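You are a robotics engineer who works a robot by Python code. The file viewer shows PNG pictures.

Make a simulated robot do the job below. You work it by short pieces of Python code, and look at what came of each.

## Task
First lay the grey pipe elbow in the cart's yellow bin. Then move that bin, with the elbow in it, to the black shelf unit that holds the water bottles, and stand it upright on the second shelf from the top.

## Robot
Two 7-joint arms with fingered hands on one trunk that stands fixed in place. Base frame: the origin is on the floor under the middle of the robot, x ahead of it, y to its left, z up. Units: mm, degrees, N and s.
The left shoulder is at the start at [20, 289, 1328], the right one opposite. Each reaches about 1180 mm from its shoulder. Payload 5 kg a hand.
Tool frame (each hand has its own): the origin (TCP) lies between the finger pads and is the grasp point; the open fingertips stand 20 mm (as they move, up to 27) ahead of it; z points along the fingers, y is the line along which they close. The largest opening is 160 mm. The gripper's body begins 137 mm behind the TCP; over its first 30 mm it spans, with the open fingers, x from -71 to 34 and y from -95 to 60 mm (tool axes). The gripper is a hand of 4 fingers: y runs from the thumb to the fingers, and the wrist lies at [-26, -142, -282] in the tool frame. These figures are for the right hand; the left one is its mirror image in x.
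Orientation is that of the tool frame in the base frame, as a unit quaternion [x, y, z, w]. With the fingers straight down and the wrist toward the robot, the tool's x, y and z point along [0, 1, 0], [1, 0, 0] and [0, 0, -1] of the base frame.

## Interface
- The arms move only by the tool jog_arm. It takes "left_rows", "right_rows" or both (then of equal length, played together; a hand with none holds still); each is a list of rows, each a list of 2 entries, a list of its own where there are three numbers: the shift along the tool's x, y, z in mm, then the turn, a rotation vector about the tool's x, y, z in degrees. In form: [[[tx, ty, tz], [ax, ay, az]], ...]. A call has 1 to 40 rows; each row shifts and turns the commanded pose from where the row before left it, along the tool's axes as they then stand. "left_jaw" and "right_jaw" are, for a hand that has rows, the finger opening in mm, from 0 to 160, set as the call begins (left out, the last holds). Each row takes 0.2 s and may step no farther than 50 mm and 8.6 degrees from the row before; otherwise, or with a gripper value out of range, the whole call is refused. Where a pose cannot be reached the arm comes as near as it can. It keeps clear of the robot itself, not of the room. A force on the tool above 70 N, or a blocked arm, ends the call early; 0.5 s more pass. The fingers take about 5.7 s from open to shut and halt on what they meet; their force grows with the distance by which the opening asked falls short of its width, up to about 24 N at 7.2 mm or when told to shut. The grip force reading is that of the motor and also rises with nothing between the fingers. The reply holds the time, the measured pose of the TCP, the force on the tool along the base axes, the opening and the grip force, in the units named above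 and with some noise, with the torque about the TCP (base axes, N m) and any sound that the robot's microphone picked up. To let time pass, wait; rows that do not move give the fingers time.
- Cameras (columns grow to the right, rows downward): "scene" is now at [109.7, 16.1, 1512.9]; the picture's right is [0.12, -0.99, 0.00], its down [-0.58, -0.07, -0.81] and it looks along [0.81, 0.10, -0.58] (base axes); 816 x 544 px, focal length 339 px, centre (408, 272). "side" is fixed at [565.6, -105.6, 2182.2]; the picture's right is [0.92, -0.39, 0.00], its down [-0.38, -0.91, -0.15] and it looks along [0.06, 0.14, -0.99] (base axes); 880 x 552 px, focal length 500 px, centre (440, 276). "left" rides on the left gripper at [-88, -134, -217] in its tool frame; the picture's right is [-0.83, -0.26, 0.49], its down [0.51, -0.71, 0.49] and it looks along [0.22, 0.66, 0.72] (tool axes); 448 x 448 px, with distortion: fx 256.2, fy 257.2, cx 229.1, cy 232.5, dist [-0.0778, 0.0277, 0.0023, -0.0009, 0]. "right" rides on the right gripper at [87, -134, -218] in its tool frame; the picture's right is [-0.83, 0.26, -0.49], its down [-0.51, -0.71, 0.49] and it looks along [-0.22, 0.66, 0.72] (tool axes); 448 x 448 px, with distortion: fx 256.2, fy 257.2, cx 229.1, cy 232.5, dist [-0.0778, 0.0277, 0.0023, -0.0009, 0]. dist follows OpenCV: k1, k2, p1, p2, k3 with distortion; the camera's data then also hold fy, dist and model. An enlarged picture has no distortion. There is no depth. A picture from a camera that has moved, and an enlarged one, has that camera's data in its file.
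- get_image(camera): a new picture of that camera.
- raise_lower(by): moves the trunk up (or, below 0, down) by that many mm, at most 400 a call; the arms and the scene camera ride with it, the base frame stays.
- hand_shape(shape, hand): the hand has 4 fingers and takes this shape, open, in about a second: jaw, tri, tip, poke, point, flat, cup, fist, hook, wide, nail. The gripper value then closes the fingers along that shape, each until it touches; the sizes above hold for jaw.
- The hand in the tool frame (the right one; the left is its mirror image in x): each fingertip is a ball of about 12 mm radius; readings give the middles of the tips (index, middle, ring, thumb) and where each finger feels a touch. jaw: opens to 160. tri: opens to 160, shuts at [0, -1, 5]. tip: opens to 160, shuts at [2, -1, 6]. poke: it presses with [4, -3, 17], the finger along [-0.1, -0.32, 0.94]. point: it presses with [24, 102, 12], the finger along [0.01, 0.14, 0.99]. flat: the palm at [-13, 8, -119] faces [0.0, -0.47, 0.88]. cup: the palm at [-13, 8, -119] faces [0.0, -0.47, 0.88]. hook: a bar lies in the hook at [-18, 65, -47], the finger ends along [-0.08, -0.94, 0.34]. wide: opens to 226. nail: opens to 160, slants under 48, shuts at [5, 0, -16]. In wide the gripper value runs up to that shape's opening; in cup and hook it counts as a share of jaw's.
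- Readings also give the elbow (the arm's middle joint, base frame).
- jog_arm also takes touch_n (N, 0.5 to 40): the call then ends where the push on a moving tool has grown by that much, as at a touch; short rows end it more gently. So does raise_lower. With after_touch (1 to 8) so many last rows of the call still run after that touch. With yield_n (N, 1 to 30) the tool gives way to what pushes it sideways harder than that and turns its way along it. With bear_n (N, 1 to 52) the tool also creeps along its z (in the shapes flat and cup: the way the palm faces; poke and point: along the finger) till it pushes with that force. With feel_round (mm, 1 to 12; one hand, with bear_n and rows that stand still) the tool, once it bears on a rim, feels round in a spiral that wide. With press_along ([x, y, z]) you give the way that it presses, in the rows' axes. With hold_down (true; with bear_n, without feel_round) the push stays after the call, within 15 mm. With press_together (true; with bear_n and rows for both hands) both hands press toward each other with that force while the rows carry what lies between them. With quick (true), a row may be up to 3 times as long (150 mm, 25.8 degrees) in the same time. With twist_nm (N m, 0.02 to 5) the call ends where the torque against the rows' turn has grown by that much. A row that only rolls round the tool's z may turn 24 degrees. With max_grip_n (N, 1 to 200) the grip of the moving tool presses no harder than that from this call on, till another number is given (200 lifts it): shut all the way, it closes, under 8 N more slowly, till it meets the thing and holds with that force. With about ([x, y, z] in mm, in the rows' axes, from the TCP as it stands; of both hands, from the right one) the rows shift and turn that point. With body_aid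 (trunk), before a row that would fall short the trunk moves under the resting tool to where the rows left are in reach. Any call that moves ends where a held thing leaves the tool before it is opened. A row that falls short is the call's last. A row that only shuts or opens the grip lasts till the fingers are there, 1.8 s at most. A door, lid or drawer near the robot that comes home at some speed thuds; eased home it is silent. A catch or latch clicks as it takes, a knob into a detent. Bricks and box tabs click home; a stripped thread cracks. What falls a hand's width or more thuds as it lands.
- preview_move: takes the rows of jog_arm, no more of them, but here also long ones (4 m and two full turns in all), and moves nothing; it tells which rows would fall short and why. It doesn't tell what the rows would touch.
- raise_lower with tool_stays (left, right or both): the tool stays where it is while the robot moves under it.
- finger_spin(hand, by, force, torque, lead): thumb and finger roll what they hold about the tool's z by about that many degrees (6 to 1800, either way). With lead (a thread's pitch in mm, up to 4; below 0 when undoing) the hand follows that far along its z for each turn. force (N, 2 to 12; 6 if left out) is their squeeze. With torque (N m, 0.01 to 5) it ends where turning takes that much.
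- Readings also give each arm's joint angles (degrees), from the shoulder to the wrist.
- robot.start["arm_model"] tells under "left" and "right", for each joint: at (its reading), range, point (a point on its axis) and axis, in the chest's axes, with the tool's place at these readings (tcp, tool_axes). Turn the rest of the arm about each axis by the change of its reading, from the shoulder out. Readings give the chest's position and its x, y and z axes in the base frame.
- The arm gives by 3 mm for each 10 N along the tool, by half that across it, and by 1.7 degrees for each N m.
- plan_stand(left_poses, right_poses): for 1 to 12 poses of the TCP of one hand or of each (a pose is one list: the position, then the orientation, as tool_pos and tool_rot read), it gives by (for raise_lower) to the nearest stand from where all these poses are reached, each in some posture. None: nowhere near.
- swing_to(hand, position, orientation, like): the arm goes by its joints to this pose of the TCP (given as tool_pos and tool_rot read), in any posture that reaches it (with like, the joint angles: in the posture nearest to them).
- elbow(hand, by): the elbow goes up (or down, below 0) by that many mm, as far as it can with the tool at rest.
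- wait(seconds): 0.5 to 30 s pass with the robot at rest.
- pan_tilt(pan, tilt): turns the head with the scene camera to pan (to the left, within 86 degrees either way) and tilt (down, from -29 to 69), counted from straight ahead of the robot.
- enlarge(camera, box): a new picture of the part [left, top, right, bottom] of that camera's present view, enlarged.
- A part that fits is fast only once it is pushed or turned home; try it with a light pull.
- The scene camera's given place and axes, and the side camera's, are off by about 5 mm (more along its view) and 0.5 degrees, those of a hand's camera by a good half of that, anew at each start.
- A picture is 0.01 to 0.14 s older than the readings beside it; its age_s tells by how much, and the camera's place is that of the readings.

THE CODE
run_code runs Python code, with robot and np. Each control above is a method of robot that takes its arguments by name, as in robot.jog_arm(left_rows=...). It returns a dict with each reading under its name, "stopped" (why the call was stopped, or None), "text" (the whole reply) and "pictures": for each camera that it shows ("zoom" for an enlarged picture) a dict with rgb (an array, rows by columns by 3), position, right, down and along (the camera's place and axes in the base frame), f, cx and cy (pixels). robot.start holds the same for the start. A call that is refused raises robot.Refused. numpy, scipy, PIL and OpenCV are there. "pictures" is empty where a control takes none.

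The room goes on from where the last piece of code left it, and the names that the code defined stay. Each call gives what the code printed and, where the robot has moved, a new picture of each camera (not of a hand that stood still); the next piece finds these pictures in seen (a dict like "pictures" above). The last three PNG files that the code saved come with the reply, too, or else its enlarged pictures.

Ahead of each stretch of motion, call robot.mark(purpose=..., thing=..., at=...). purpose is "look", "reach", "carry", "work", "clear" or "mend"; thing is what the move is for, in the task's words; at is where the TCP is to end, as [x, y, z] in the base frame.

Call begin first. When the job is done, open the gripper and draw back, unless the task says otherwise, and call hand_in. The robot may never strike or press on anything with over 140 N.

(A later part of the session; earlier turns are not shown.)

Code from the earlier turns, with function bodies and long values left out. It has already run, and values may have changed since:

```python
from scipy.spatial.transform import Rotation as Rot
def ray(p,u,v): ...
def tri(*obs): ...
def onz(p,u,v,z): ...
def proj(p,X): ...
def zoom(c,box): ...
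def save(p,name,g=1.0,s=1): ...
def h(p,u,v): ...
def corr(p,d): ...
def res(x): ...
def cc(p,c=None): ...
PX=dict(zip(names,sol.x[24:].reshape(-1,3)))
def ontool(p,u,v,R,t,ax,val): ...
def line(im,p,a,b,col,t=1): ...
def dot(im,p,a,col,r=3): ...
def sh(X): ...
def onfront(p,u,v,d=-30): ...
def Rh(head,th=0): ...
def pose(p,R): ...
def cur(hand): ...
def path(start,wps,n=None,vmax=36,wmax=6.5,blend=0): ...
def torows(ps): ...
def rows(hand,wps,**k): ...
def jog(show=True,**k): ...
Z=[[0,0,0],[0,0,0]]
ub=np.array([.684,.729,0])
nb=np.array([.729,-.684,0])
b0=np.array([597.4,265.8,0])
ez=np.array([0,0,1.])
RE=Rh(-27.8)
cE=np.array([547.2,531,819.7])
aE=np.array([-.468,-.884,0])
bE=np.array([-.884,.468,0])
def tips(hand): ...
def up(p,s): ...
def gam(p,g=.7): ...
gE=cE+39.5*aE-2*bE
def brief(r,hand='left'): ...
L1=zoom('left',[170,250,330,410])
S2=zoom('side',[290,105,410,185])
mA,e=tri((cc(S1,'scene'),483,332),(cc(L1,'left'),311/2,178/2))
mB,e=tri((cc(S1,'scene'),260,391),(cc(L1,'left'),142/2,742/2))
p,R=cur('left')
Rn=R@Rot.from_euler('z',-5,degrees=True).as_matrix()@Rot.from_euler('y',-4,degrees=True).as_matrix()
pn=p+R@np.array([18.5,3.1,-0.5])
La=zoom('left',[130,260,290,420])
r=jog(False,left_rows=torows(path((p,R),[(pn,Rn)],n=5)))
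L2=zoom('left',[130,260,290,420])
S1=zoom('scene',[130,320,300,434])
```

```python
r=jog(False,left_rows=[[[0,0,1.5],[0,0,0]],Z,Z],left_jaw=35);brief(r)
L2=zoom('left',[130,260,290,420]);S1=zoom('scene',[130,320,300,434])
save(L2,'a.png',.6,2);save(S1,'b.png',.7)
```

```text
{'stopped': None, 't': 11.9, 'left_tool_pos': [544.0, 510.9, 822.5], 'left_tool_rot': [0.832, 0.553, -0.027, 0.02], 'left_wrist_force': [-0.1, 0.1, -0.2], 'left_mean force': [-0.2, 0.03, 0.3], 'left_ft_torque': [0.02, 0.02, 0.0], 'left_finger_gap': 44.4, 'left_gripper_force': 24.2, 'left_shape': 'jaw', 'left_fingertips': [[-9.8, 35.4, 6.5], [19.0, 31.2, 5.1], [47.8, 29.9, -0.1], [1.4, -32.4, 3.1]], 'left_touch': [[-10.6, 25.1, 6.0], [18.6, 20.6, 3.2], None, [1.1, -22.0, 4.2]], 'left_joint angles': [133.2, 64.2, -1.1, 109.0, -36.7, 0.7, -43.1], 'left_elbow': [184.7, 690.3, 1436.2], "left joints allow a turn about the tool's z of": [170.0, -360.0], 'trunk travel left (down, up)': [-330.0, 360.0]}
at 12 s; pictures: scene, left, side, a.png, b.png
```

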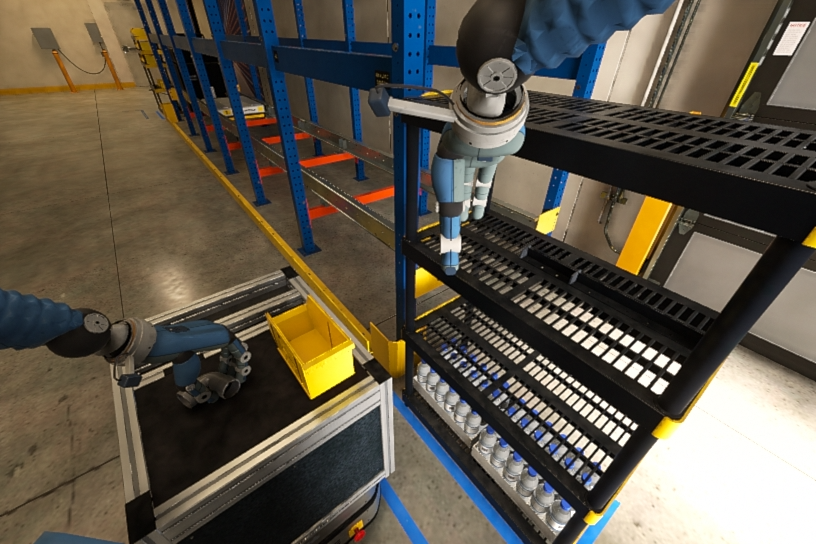

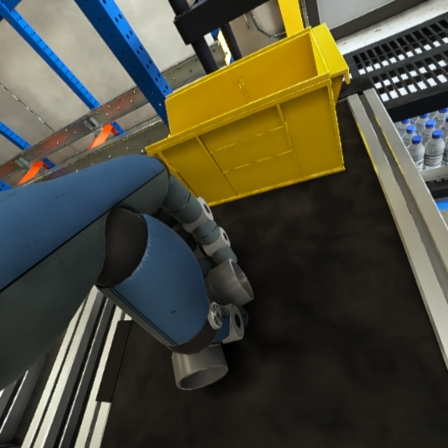

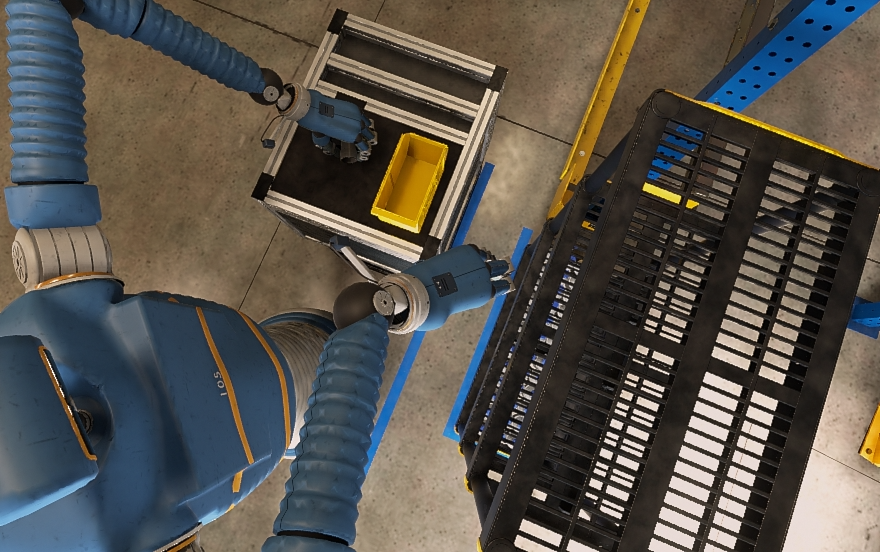

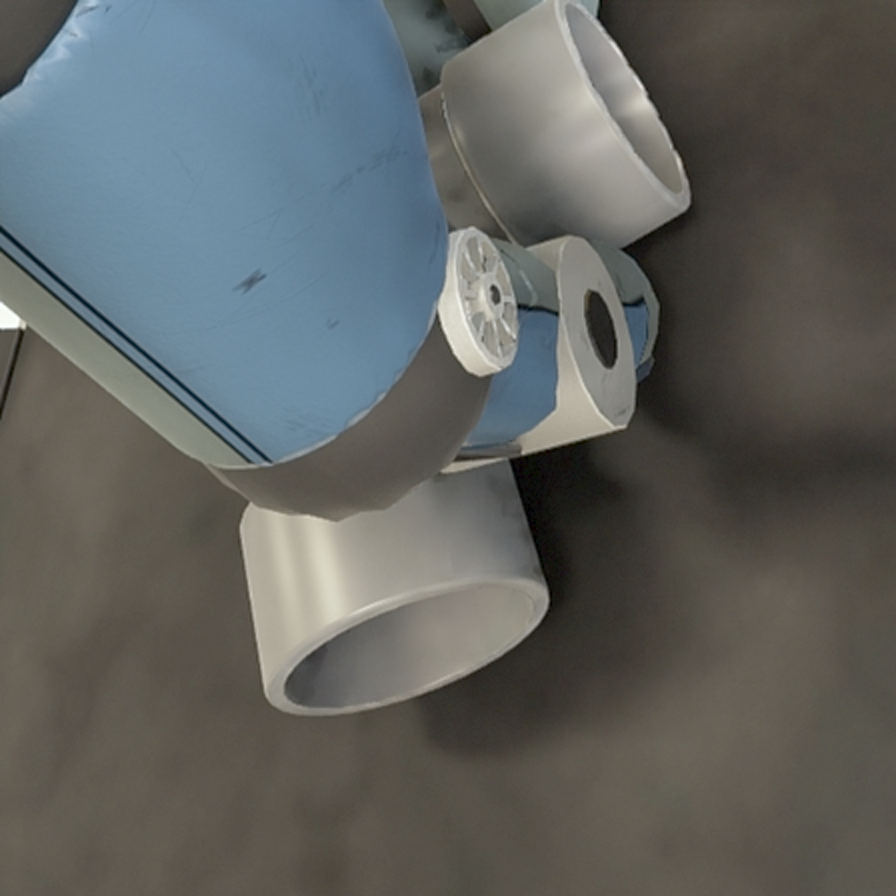

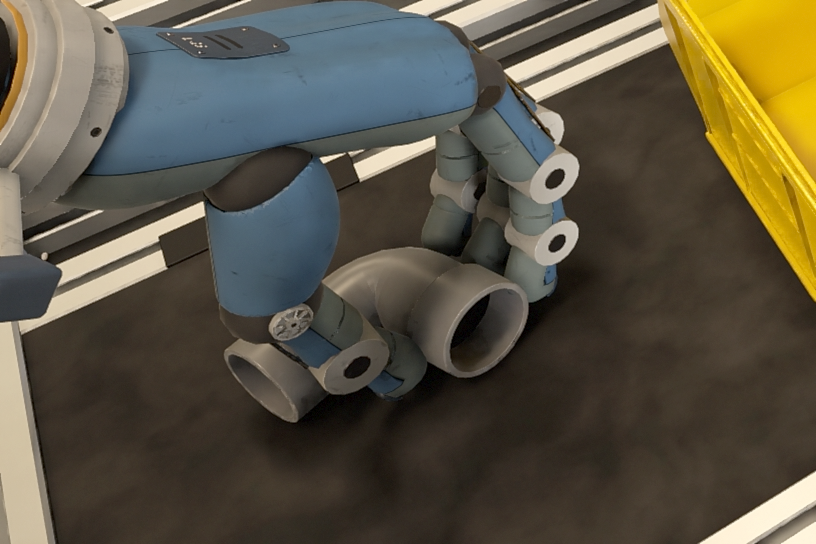

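```python
p,R=cur('left')
for z in(819,822):
    mA=onz(L2,625/2,102/2,z);mB=onz(L2,409/2,646/2,z)
    print(z,R.T@(mA-p),R.T@(mB-p),np.linalg.norm(mA-mB))
    mA2=onz(cc(S1,'scene'),487,329,z);mB2=onz(cc(S1,'scene'),262,385,z)
    print(z,R.T@(mA2-p),R.T@(mB2-p),np.linalg.norm(mA2-mB2))
hd=np.degrees(np.arctan2(R[1,1],R[0,1]));print(hd)
Rb=Rot.from_euler('z',46.8+3-hd,degrees=True).as_matrix()@R
pl=b0+103*ub+23*nb+826*ez
robot.mark(purpose='carry',thing='grey pipe elbow',at=pl.tolist())
Rm=Rot.from_euler('z',25,degrees=True).as_matrix()@R
rw=rows('left',[(p+155*ez,Rm),(pl+145*ez,Rb)],blend=50,n=18)
print(robot.preview_move(left_rows=rw)['text'])
r=jog(False,left_rows=rw);brief(r)
L3=zoom('left',[110,220,338,448]);S3=zoom('scene',[200,230,440,400]);T3=zoom('side',[330,110,500,240])
save(L3,'a.png',.8,2);save(S3,'b.png',.8);save(T3,'c.png',.8)
```

```text
819 [-15.6   2.4   4.6] [ 49.7 -71.2  -0.1] 98.53309055108994
819 [-16.9   2.2   4.7] [ 48.8 -72.6  -0. ] 99.72450212784783
822 [-16.6   0.6   1.6] [ 47.9 -72.   -3. ] 97.22339063237807
822 [-19.7   1.3   1.8] [ 45.7 -73.2  -2.8] 99.29337169023258
-22.772347684968572
every row is in reach
left fingertips at the last pose, as now bent (base frame): [[715.0, 345.0, 966.0], [691.0, 361.0, 965.0], [667.0, 379.0, 968.0], [663.0, 300.0, 968.0]]
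{'stopped': None, 't': 16.3, 'left_tool_pos': [686.3, 324.1, 971.8], 'left_tool_rot': [0.343, 0.939, -0.009, 0.03], 'left_wrist_force': [-1.2, -0.2, -0.8], 'left_ft_torque': [-0.05, -0.02, 0.0], 'left_finger_gap': 40.4, 'left_gripper_force': 18.7, 'left_shape': 'jaw', 'left_fingertips': [[-9.8, 33.6, 7.0], [20.6, 30.0, 6.3], [47.5, 27.4, -0.5], [0.8, -34.5, 4.2]], 'left_touch': [[-10.5, 24.8, 6.4], [18.8, 20.0, 4.3], None, [0.9, -23.5, 3.3]], 'left_joint angles': [134.3, -22.3, -11.0, 112.3, 94.8, 7.9, -32.1], 'left_elbow': [344.4, 126.1, 1596.2], "left joints allow a turn about the tool's z of": [0.0, -300.0], 'trunk travel left (down, up)': [-330.0, 360.0]}
at 16 s; pictures: scene, left, side, a.png, b.png, c.png
```

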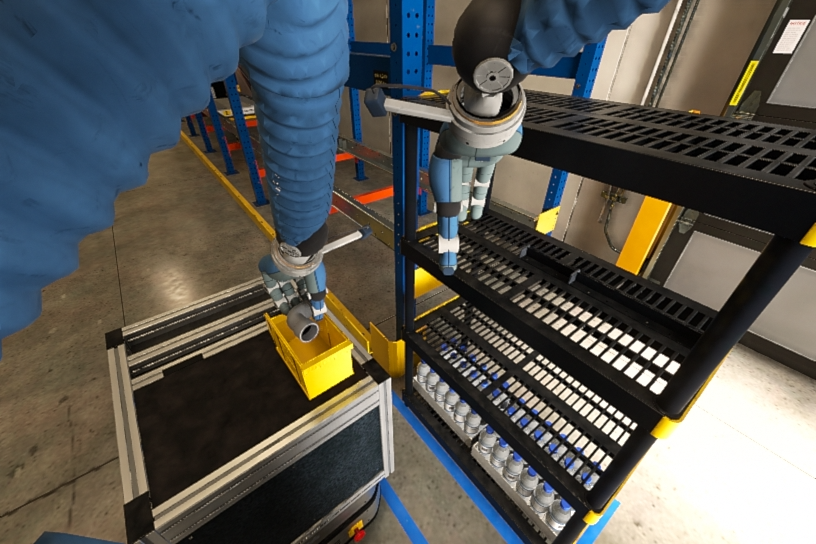

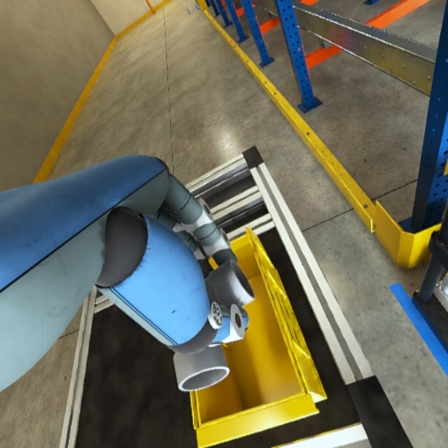

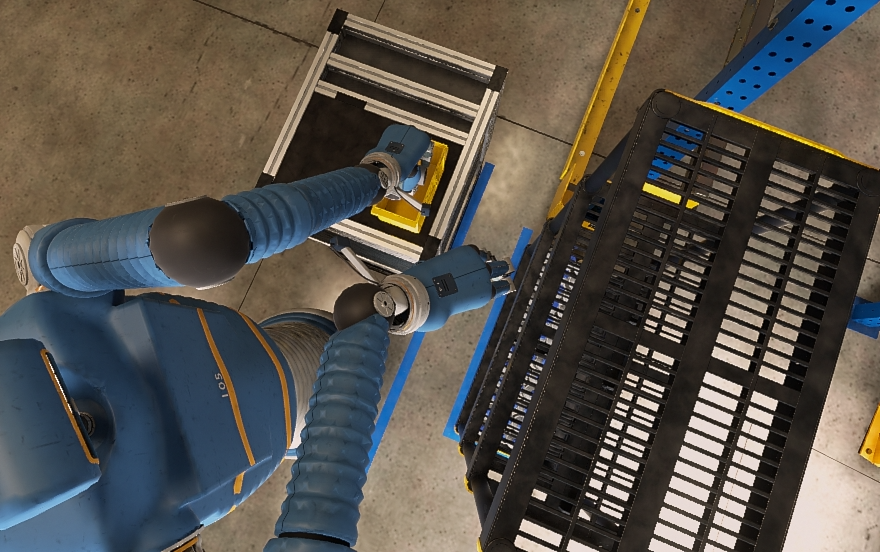

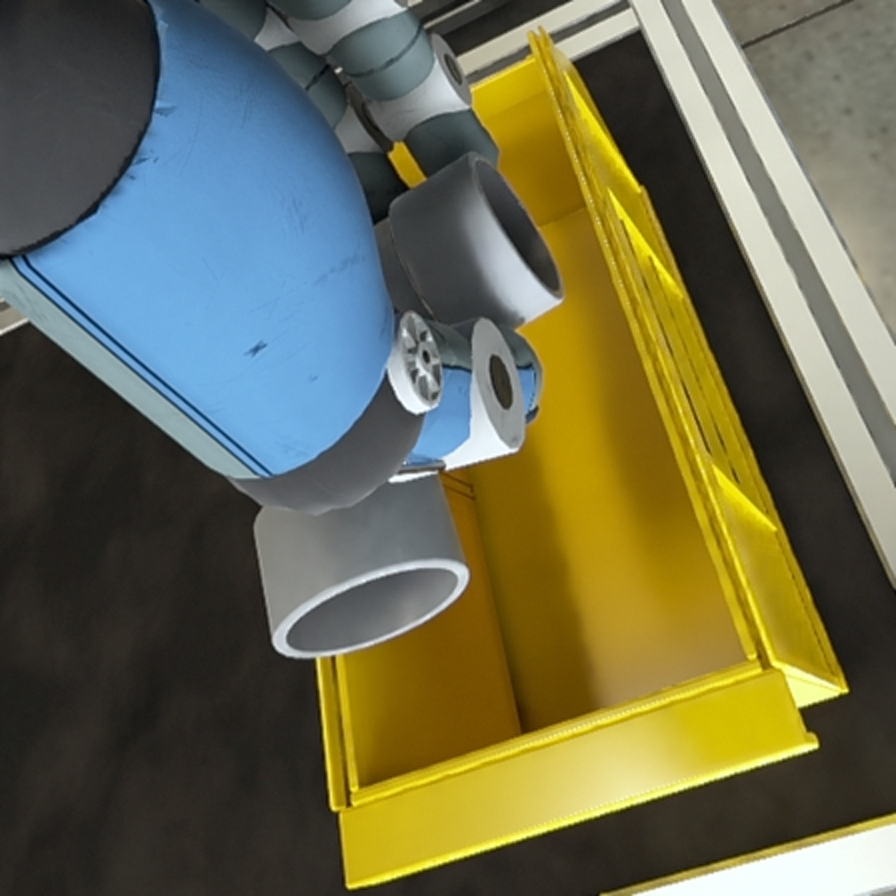

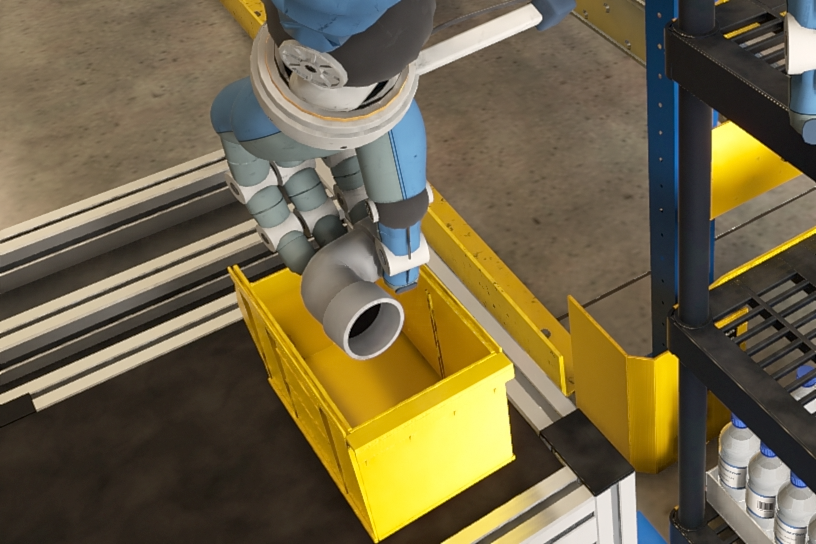

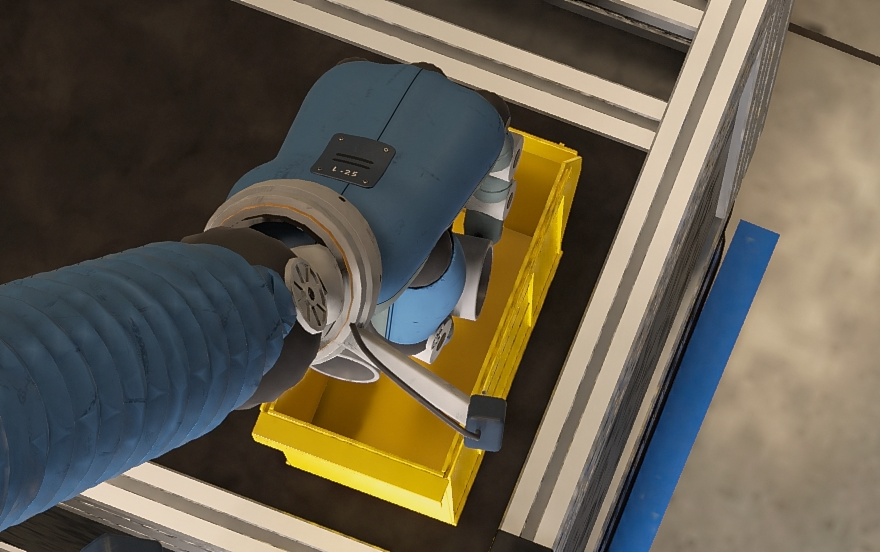

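```python
def bn(X): X=np.array(X)-b0;return np.array([X@ub,X@nb,X[2]])
p,R=cur('left')
for n,uv in [('inner NL',(358,790)),('inner NR',(750,659)),('outer NL',(332,808)),('outer NR',(772,664)),('inner FR',(530,36)),('outer FR',(541,28)),('L in',(340,660)),('L out',(317,660))]:
    print(n,bn(onz(L3,uv[0]/2,uv[1]/2,916 if 'in' in n else 919)))
for n,a,b,c in [('lipNL',(347,886),(252,435),(356,449)),('lipNR',(817,745),(440,508),(514,365)),('botNR',(847,691),(456,525),(514,458))]:
    X,e=tri(h(L3,*a),(cc(T3,'side'),*b),(cc(S3,'scene'),*c));print(n,bn(X),e,bn(PX[n]))
mA,e=tri(h(L3,517,228),(cc(T3,'side'),485,283));print('mA',bn(mA),e,R.T@(mA-p))
mB,e=tri(h(L3,370,608),(cc(S3,'scene'),374,329));print('mB',bn(mB),e,R.T@(mB-p))
tA=np.array([-16.5,2,4.6]);tB=np.array([49.3,-71.8,0])
a_=bn(p+R@tA);b_=bn(p+R@tB);mid=(a_+b_)/2;d=(a_-b_)/2
cor=mid+np.array([d[1],-d[0],0]);ea=(a_-cor);ea/=np.linalg.norm(ea);eb=b_-cor;eb/=np.linalg.norm(eb)
print('corner',cor,'A',a_+24*eb,a_-24*eb,'B',b_+24*ea,b_-24*ea,b_-24*ea-27*eb)
for n,t in [('bulge',(-33,-45,-95)),('mcp',(-25,-55,-75)),('idx',(-27,65,-60)),('idxtip',(-22,34,7)),('ringtip',(60,27,0)),('ring',(63,50,-95)),('ringpip',(63,90,-60))]: print(n,bn(p+R@np.array(t)))
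print(robot.preview_move(left_rows=rows('left',[(p-148*ez,R)],n=10))['text'])
```

```text
inner NL [  1.1 -57.9 916. ]
inner NR [  2.   53.8 916. ]
outer NL [ -1.2 -64.5 919. ]
outer NR [ -0.6  59.  919. ]
inner FR [212.2  53.3 916. ]
outer FR [210.8  58.9 919. ]
L in [ 31.7 -59.1 916. ]
L out [ 33.1 -64.8 919. ]
lipNL [-17.8 -60.8 921. ] [0.4, 0.4, 0.1] [-16.5 -61.1 920.4]
lipNR [-18.1  62.3 916.4] [0.8, 1.6, 0.8] [-14.9  62.3 915.4]
botNR [ -1.2  59.7 796.4] [1.3, 1.7, 0.7] [  0.3  60.2 794.4]
mA [104.9  44.9 972.7] [2.0, 2.0] [-20.    0.6   0.4]
mB [ 28.1 -17.4 969.6] [0.7, 0.7] [ 46.3 -72.9  -0.9]
corner [ 98.6 -28.  968.4] A [ 82.4  44.2 968.3] [130.1  38.9 968.2] B [ 31.6   3.5 968.4] [ 26.4 -44.2 968.5] [ 53.3 -47.2 968.5]
bulge [  59.5   54.3 1068.5]
mcp [  49.2   48.1 1048. ]
idx [ 169.2   44.6 1033.6]
idxtip [138.5  45.5 966.3]
ringtip [127.1 -36.3 968.1]
ring [ 149.2  -46.4 1062.9]
ringpip [ 189.4  -46.4 1028.1]
every row is in reach
left fingertips at the last pose, as now bent (base frame): [[715.0, 344.0, 816.0], [689.0, 360.0, 815.0], [666.0, 376.0, 820.0], [663.0, 298.0, 818.0]]
at 16 s; pictures: scene, side
```

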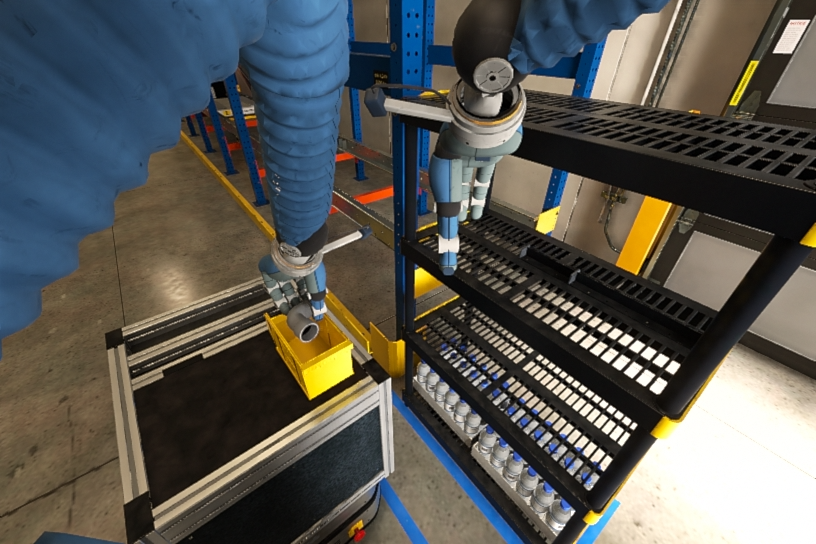

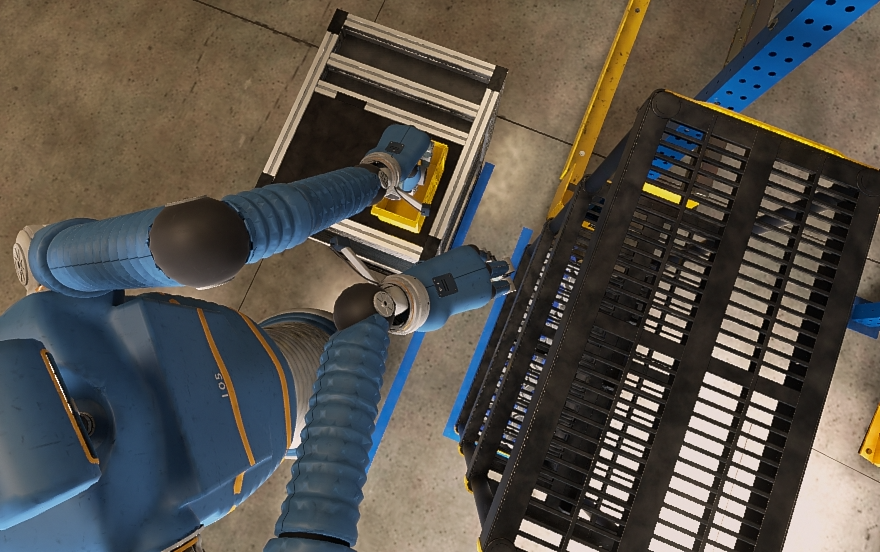

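```python
p,R=cur('left')
pl=p-3.5*nb+2*ub;pl[2]=821
robot.mark(purpose='carry',thing='grey pipe elbow',at=pl.tolist())
p1=p-1.5*nb-30*ez
ps=[(p,R)]+[(p+(p1-p)*i/6,R) for i in range(1,7)]+[(p1+(pl+12*ez-p1)*i/22,R) for i in range(1,23)]+[(pl+(12-3*i)*ez,R) for i in range(1,5)]
r=jog(False,left_rows=torows(ps),touch_n=3);brief(r);print(bn(cur('left')[0]))
L3=zoom('left',[110,190,368,448]);S3=zoom('scene',[220,270,420,404]);T3=zoom('side',[330,110,500,240])
save(L3,'a.png',.8,2);save(S3,'b.png',.8);save(T3,'c.png',.8)
```

```text
{'stopped': "stopped in row 32 (left hand): the force on the tool changed by as much as was asked; the commanded pose now lies on the row's line, as far along as the tool got", 't': 23.2, 'left_tool_pos': [685.3, 328.0, 826.3], 'left_tool_rot': [0.342, 0.939, -0.01, 0.031], 'left_wrist_force': [0.4, -0.4, 1.1], 'left_ft_torque': [0.04, 0.06, -0.05], 'left_finger_gap': 40.4, 'left_gripper_force': 17.2, 'left_shape': 'jaw', 'left_fingertips': [[-10.6, 32.7, 5.5], [18.5, 29.0, 5.6], [47.5, 27.4, -0.5], [-0.3, -34.9, 4.0]], 'left_touch': [[-10.7, 24.3, 5.8], [18.7, 19.7, 2.9], [67.0, 54.0, -96.9], [0.4, -24.2, 4.3]], 'left_joint angles': [118.2, -6.0, 0.5, 105.9, 64.0, 28.9, -9.6], 'left_elbow': [430.7, 240.2, 1503.7], "left joints allow a turn about the tool's z of": [250.0, -300.0], 'trunk travel left (down, up)': [-330.0, 360.0], 'stopped in row 32 (left hand)': "the force on the tool changed by as much as was asked; the commanded pose now lies on the row's line, as far along as the tool got"}
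[105.5  21.5 826.3]
at 23 s; pictures: scene, left, side, a.png, b.png, c.png
```

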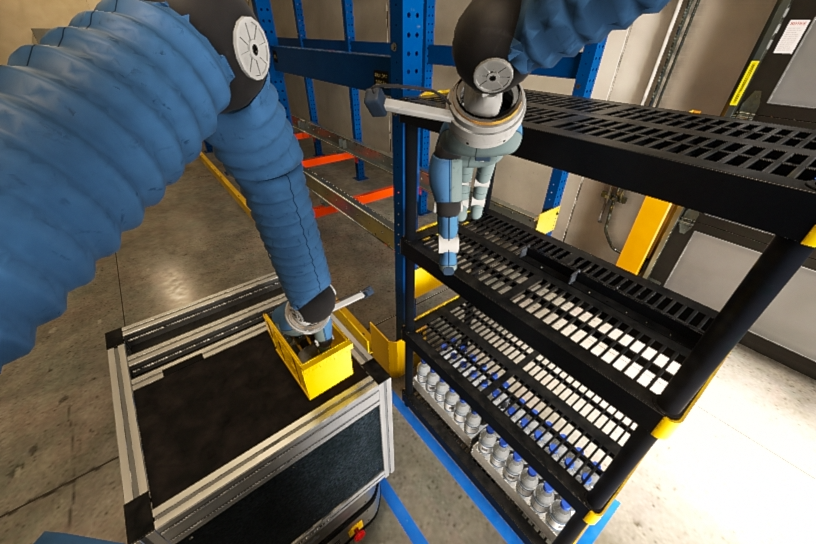

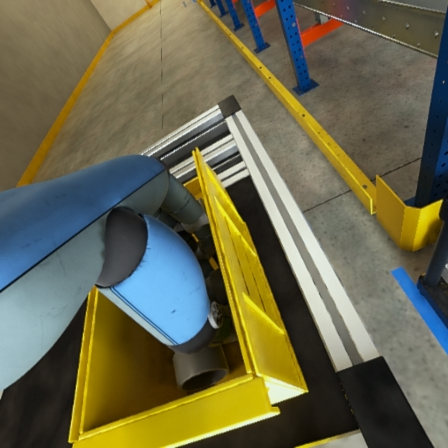

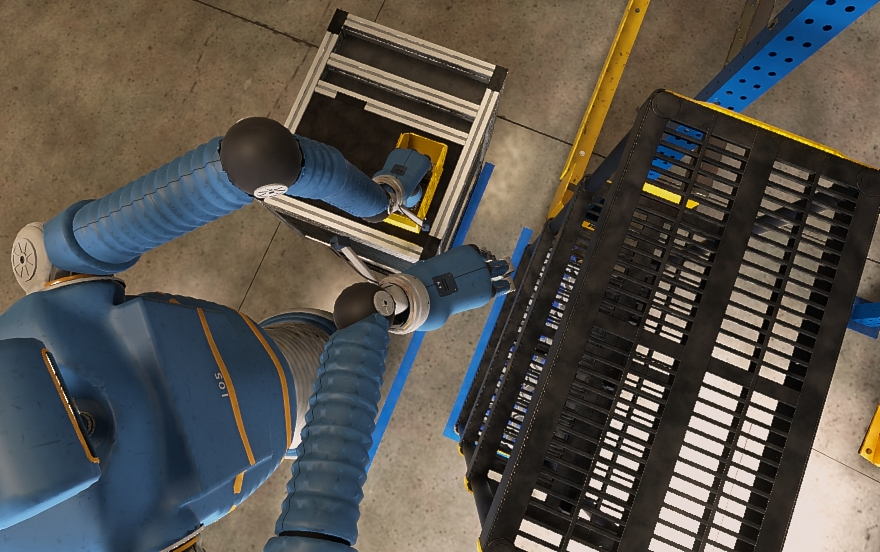

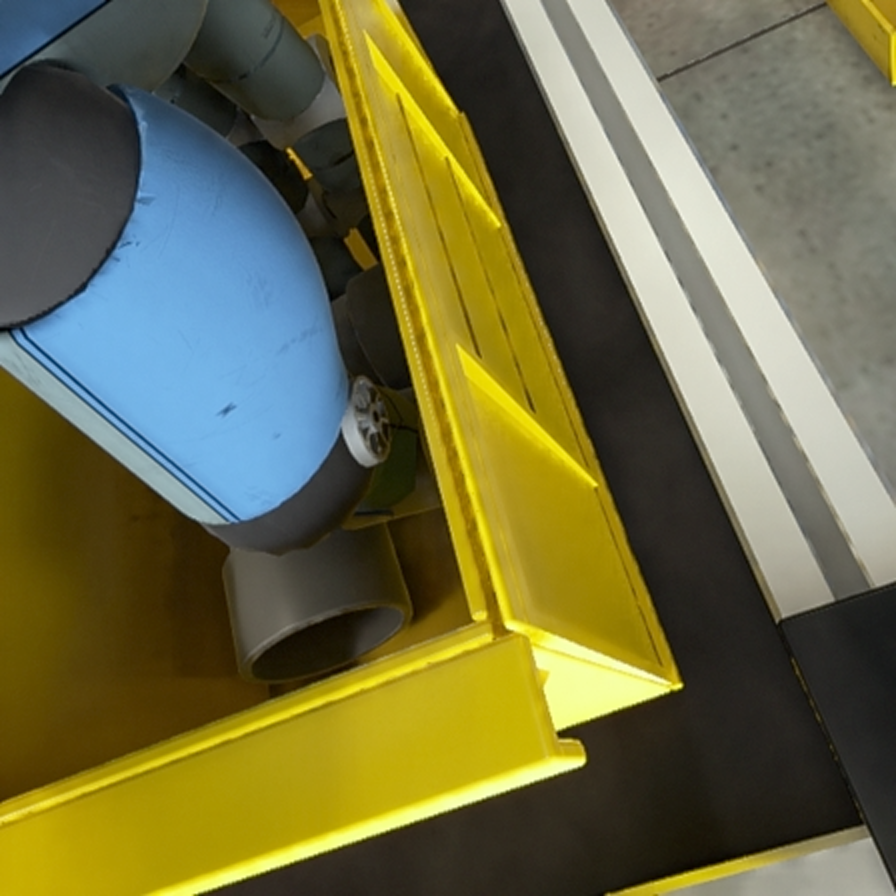

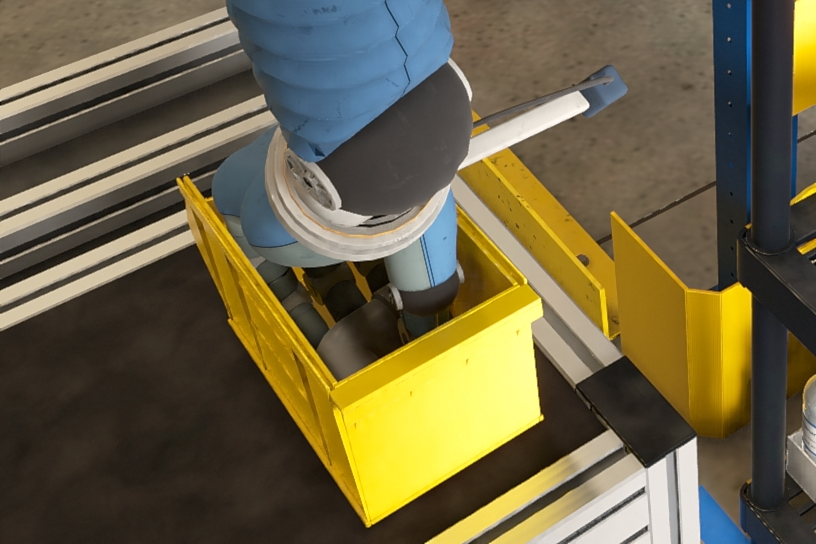

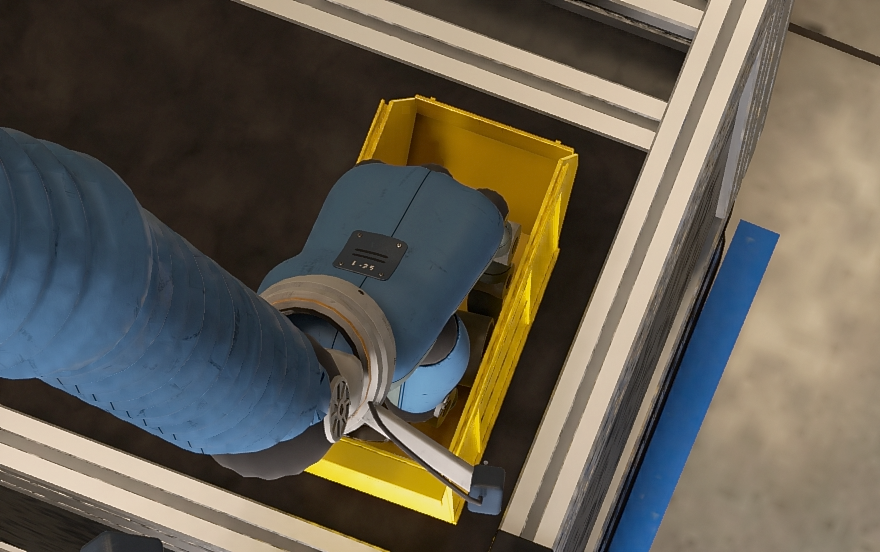

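```python
p,R=cur('left')
RB=Rh(-43.2,22)
gB=b0+100*ub-61*nb+866*ez
top=p+1.5*nb+165*ez
robot.mark(purpose='clear',thing='grey pipe elbow',at=top.tolist())
r=jog(False,left_rows=[Z],left_jaw=60);brief(r)
ps=path(cur('left'),[(top,R),(gB+110*ez,RB)],blend=30,vmax=24,wmax=6,n=27)
rw=torows(ps)
print(robot.preview_move(left_rows=rw)['text'])
print([round(q[0][2]) for q in ps]);print([round(np.linalg.norm(q[1]),1) for q in rw])
```

```text
{'stopped': None, 't': 24.8, 'left_tool_pos': [685.1, 328.2, 825.9], 'left_tool_rot': [0.344, 0.939, -0.01, 0.031], 'left_wrist_force': [0.5, -0.9, -0.2], 'left_mean force': [0.01, -0.62, 0.32], 'left_ft_torque': [0.03, 0.07, -0.04], 'left_finger_gap': 60.4, 'left_gripper_force': 0.0, 'left_shape': 'jaw', 'left_fingertips': [[-10.8, 42.6, 7.0], [19.4, 42.8, 6.5], [48.5, 47.9, 0.5], [0.5, -44.2, 5.5]], 'left_touch': [None, None, [65.7, 59.5, -97.2], None], 'left_joint angles': [118.1, -6.0, 0.5, 106.0, 63.6, 29.1, -9.3], 'left_elbow': [430.9, 241.3, 1508.3], "left joints allow a turn about the tool's z of": [250.0, -300.0], 'trunk travel left (down, up)': [-330.0, 360.0]}
every row is in reach
left fingertips at the last pose, as now bent (base frame): [[643.0, 344.0, 985.0], [664.0, 366.0, 986.0], [685.0, 386.0, 994.0], [592.0, 407.0, 955.0]]
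[826, 828, 835, 845, 861, 880, 904, 930, 956, 978, 989, 990, 989, 988, 986, 985, 984, 983, 982, 981, 980, 979, 978, 977, 977, 976, 976, 976]
[np.float64(0.0), np.float64(0.0), np.float64(0.0), np.float64(0.0), np.float64(0.0), np.float64(0.0), np.float64(0.0), np.float64(0.0), np.float64(0.8), np.float64(3.5), np.float64(6.0), np.float64(6.4), np.float64(6.4), np.float64(6.4), np.float64(6.4), np.float64(6.4), np.float64(6.4), np.float64(6.4), np.float64(6.4), np.float64(6.4), np.float64(6.4), np.float64(6.0), np.float64(4.9), np.float64(3.8), np.float64(2.7), np.float64(1.6), np.float64(0.5)]
at 25 s; pictures: scene, left, side
```

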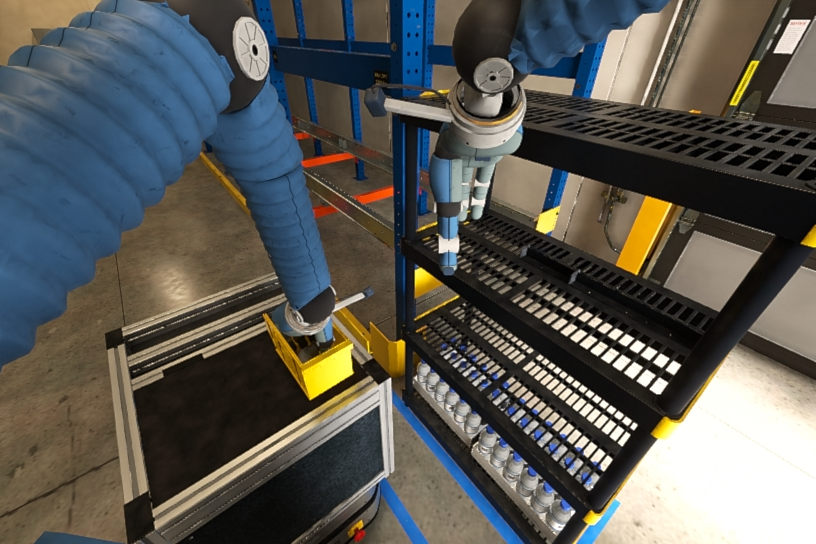

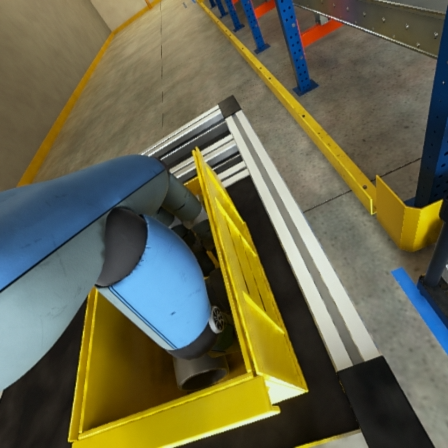

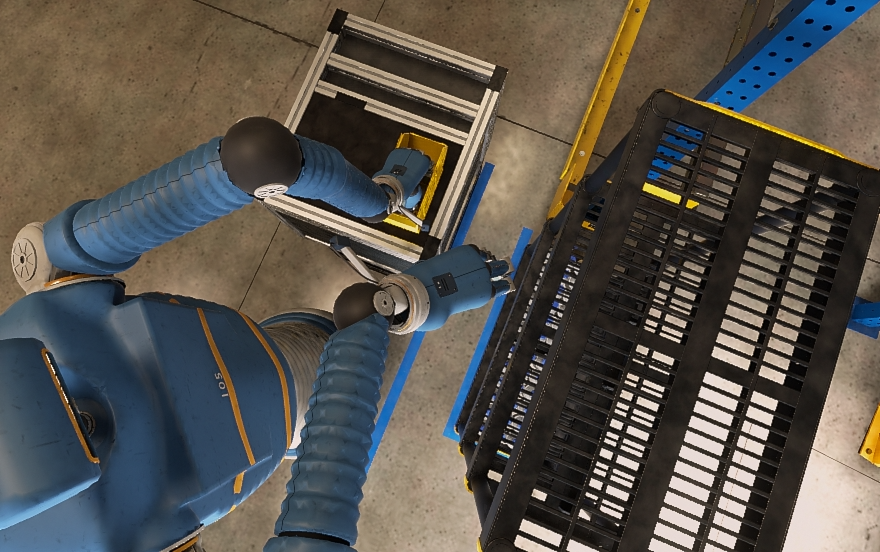

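```python
robot.mark(purpose='reach',thing='yellow bin',at=gB.tolist())
r=jog(False,left_rows=rw);brief(r);print(bn(cur('left')[0]))
L4=zoom('left',[140,200,388,448]);S4=zoom('scene',[220,270,420,404]);T4=zoom('side',[330,110,500,240])
save(L4,'a.png',.8,2);save(S4,'b.png',.8);save(T4,'c.png',.8)
```

```text
{'stopped': None, 't': 30.7, 'left_tool_pos': [620.5, 380.7, 975.4], 'left_tool_rot': [0.9, 0.39, 0.078, 0.175], 'left_wrist_force': [-0.7, -0.5, 0.9], 'left_ft_torque': [0.05, 0.03, 0.01], 'left_finger_gap': 60.7, 'left_gripper_force': 0.1, 'left_shape': 'jaw', 'left_fingertips': [[-10.8, 42.6, 7.0], [19.4, 42.8, 6.5], [48.3, 42.9, 0.3], [0.5, -44.2, 5.5]], 'left_joint angles': [118.2, 80.8, 39.6, 113.1, -46.8, -13.3, -54.0], 'left_elbow': [116.6, 730.3, 1348.4], "left joints allow a turn about the tool's z of": [170.0, 0.0], 'trunk travel left (down, up)': [-330.0, 360.0]}
[ 99.6 -61.8 975.4]
at 31 s; pictures: scene, left, side, a.png, b.png, c.png
```

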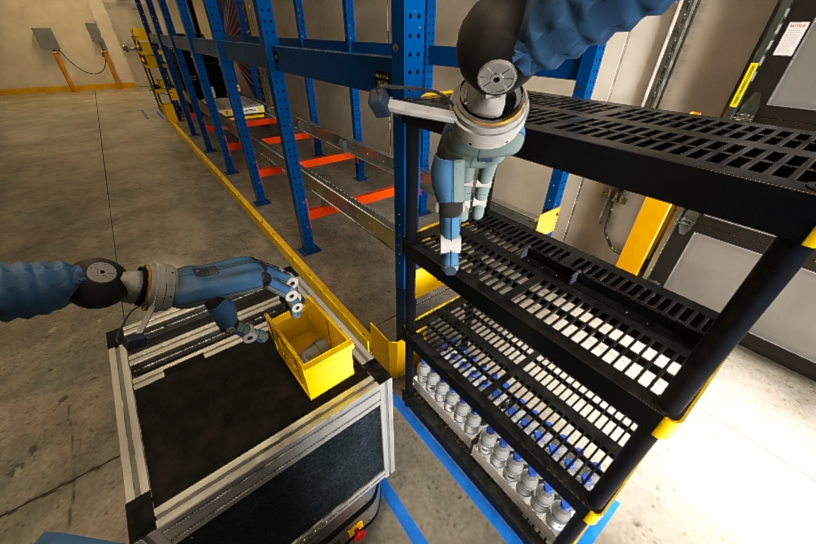

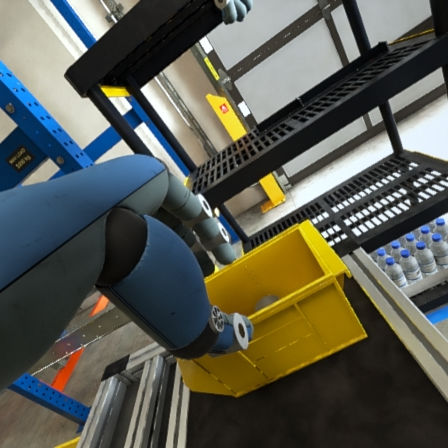

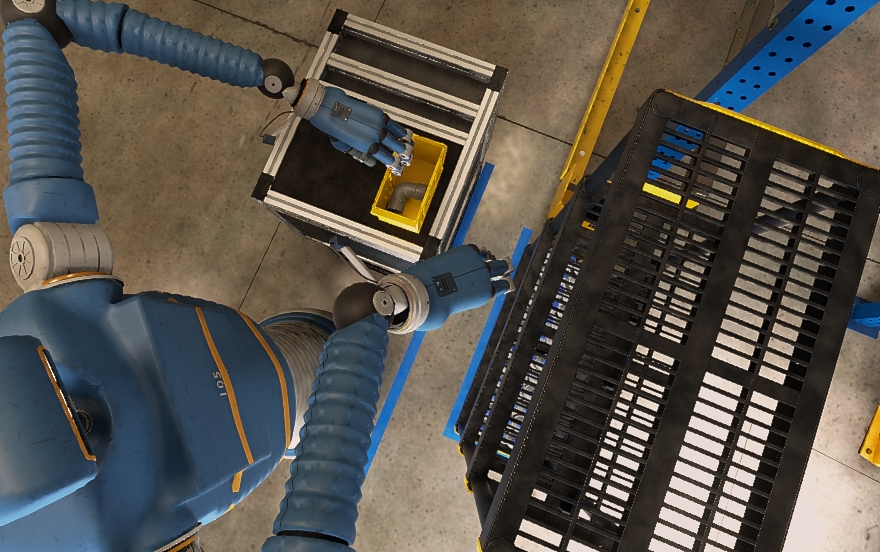

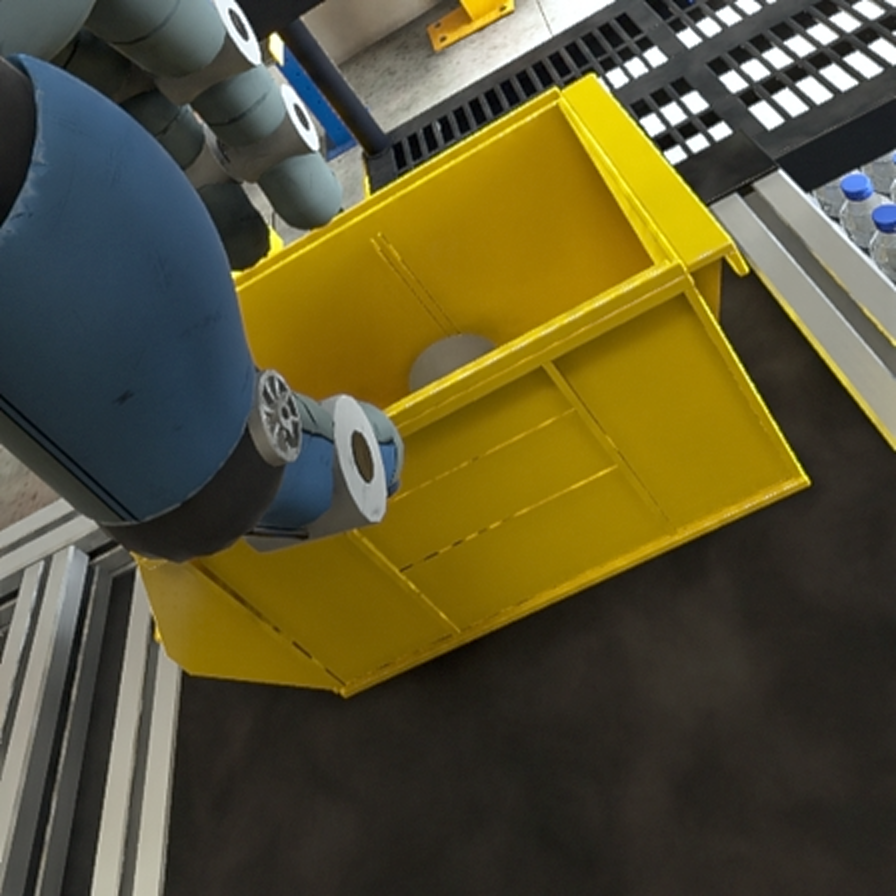

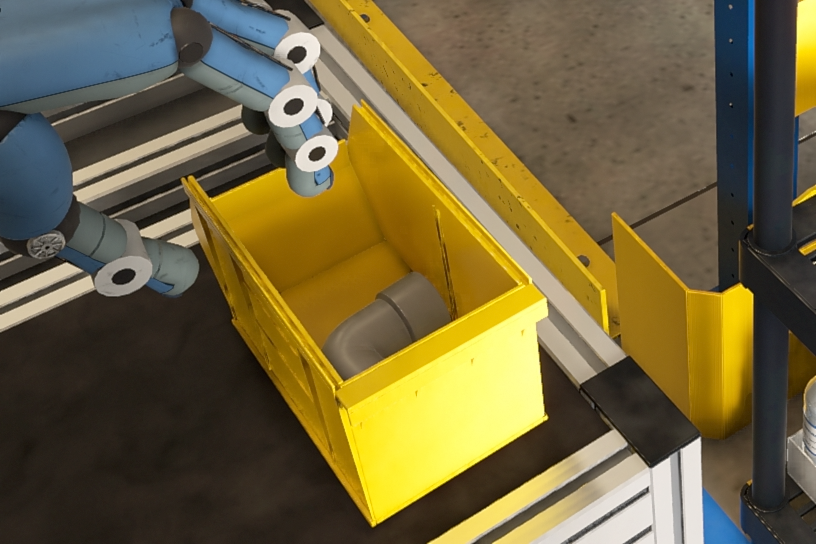

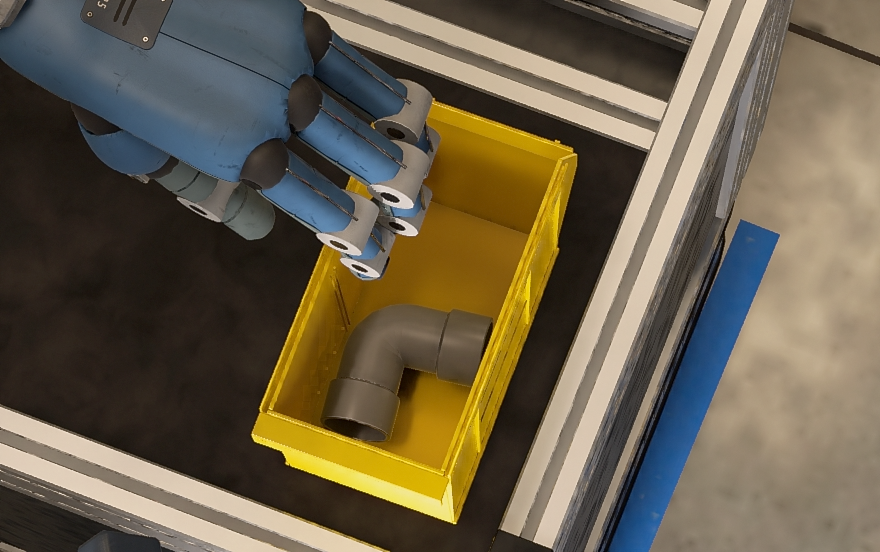

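```python
for n,uv,z in [('botNL',(809,485),795.5),('botFL',(346,696),795.5),('rimNL',(682,262),920),('rimFL',(135,556),920)]: print(n,bn(onz(L4,uv[0]/2,uv[1]/2,z)))
for n,a,b,c in [('lipNL',(733,243),(252,435),(348,406)),('botNL',(809,485),(287,464),(373,526))]:
    X,e=tri(h(L4,*a),(cc(T4,'side'),*b),(cc(S4,'scene'),*c));print(n,bn(X),e)
pr,Rr=cur('right')
park=np.array([435,-175,1200.])
rr=rows('right',[(park,Rr)],n=10)
print(robot.preview_move(right_rows=rr)['text'])
print(sh(park+Rr@np.array([-65,117,0])),sh(pr+Rr@np.array([-65,117,0])))
LS=zoom('left',[40,0,448,300]);save(LS,'a.png',.55,2)
```

```text
botNL [  1.  -57.3 795.5]
botFL [202.8 -60.8 795.5]
rimNL [  0.4 -56.9 920. ]
rimFL [212. -63. 920.]
lipNL [-16.4 -60.5 920.1] [1.5, 1.4, 0.4]
botNL [ -0.4 -59.7 796.4] [2.1, 0.8, 1.5]
right hand would fall short: row 10 (row 10: joint 4 at its end (1 is at the shoulder); short by 9.0 mm and 0.0 degrees; the last pose is in reach with the trunk moved by -50.0 mm; with body_aid the robot looks for a place from which the rows are in reach)
right fingertips at the last pose, as now bent (base frame): [[526.0, -165.0, 1195.0], [527.0, -195.0, 1194.0], [528.0, -224.0, 1200.0], [342.0, -176.0, 1197.0]]
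[ 649.5 -117.4 1200.1] [ 379.2 -106.7 1224.1]
at 31 s; pictures: scene, side, a.png
```

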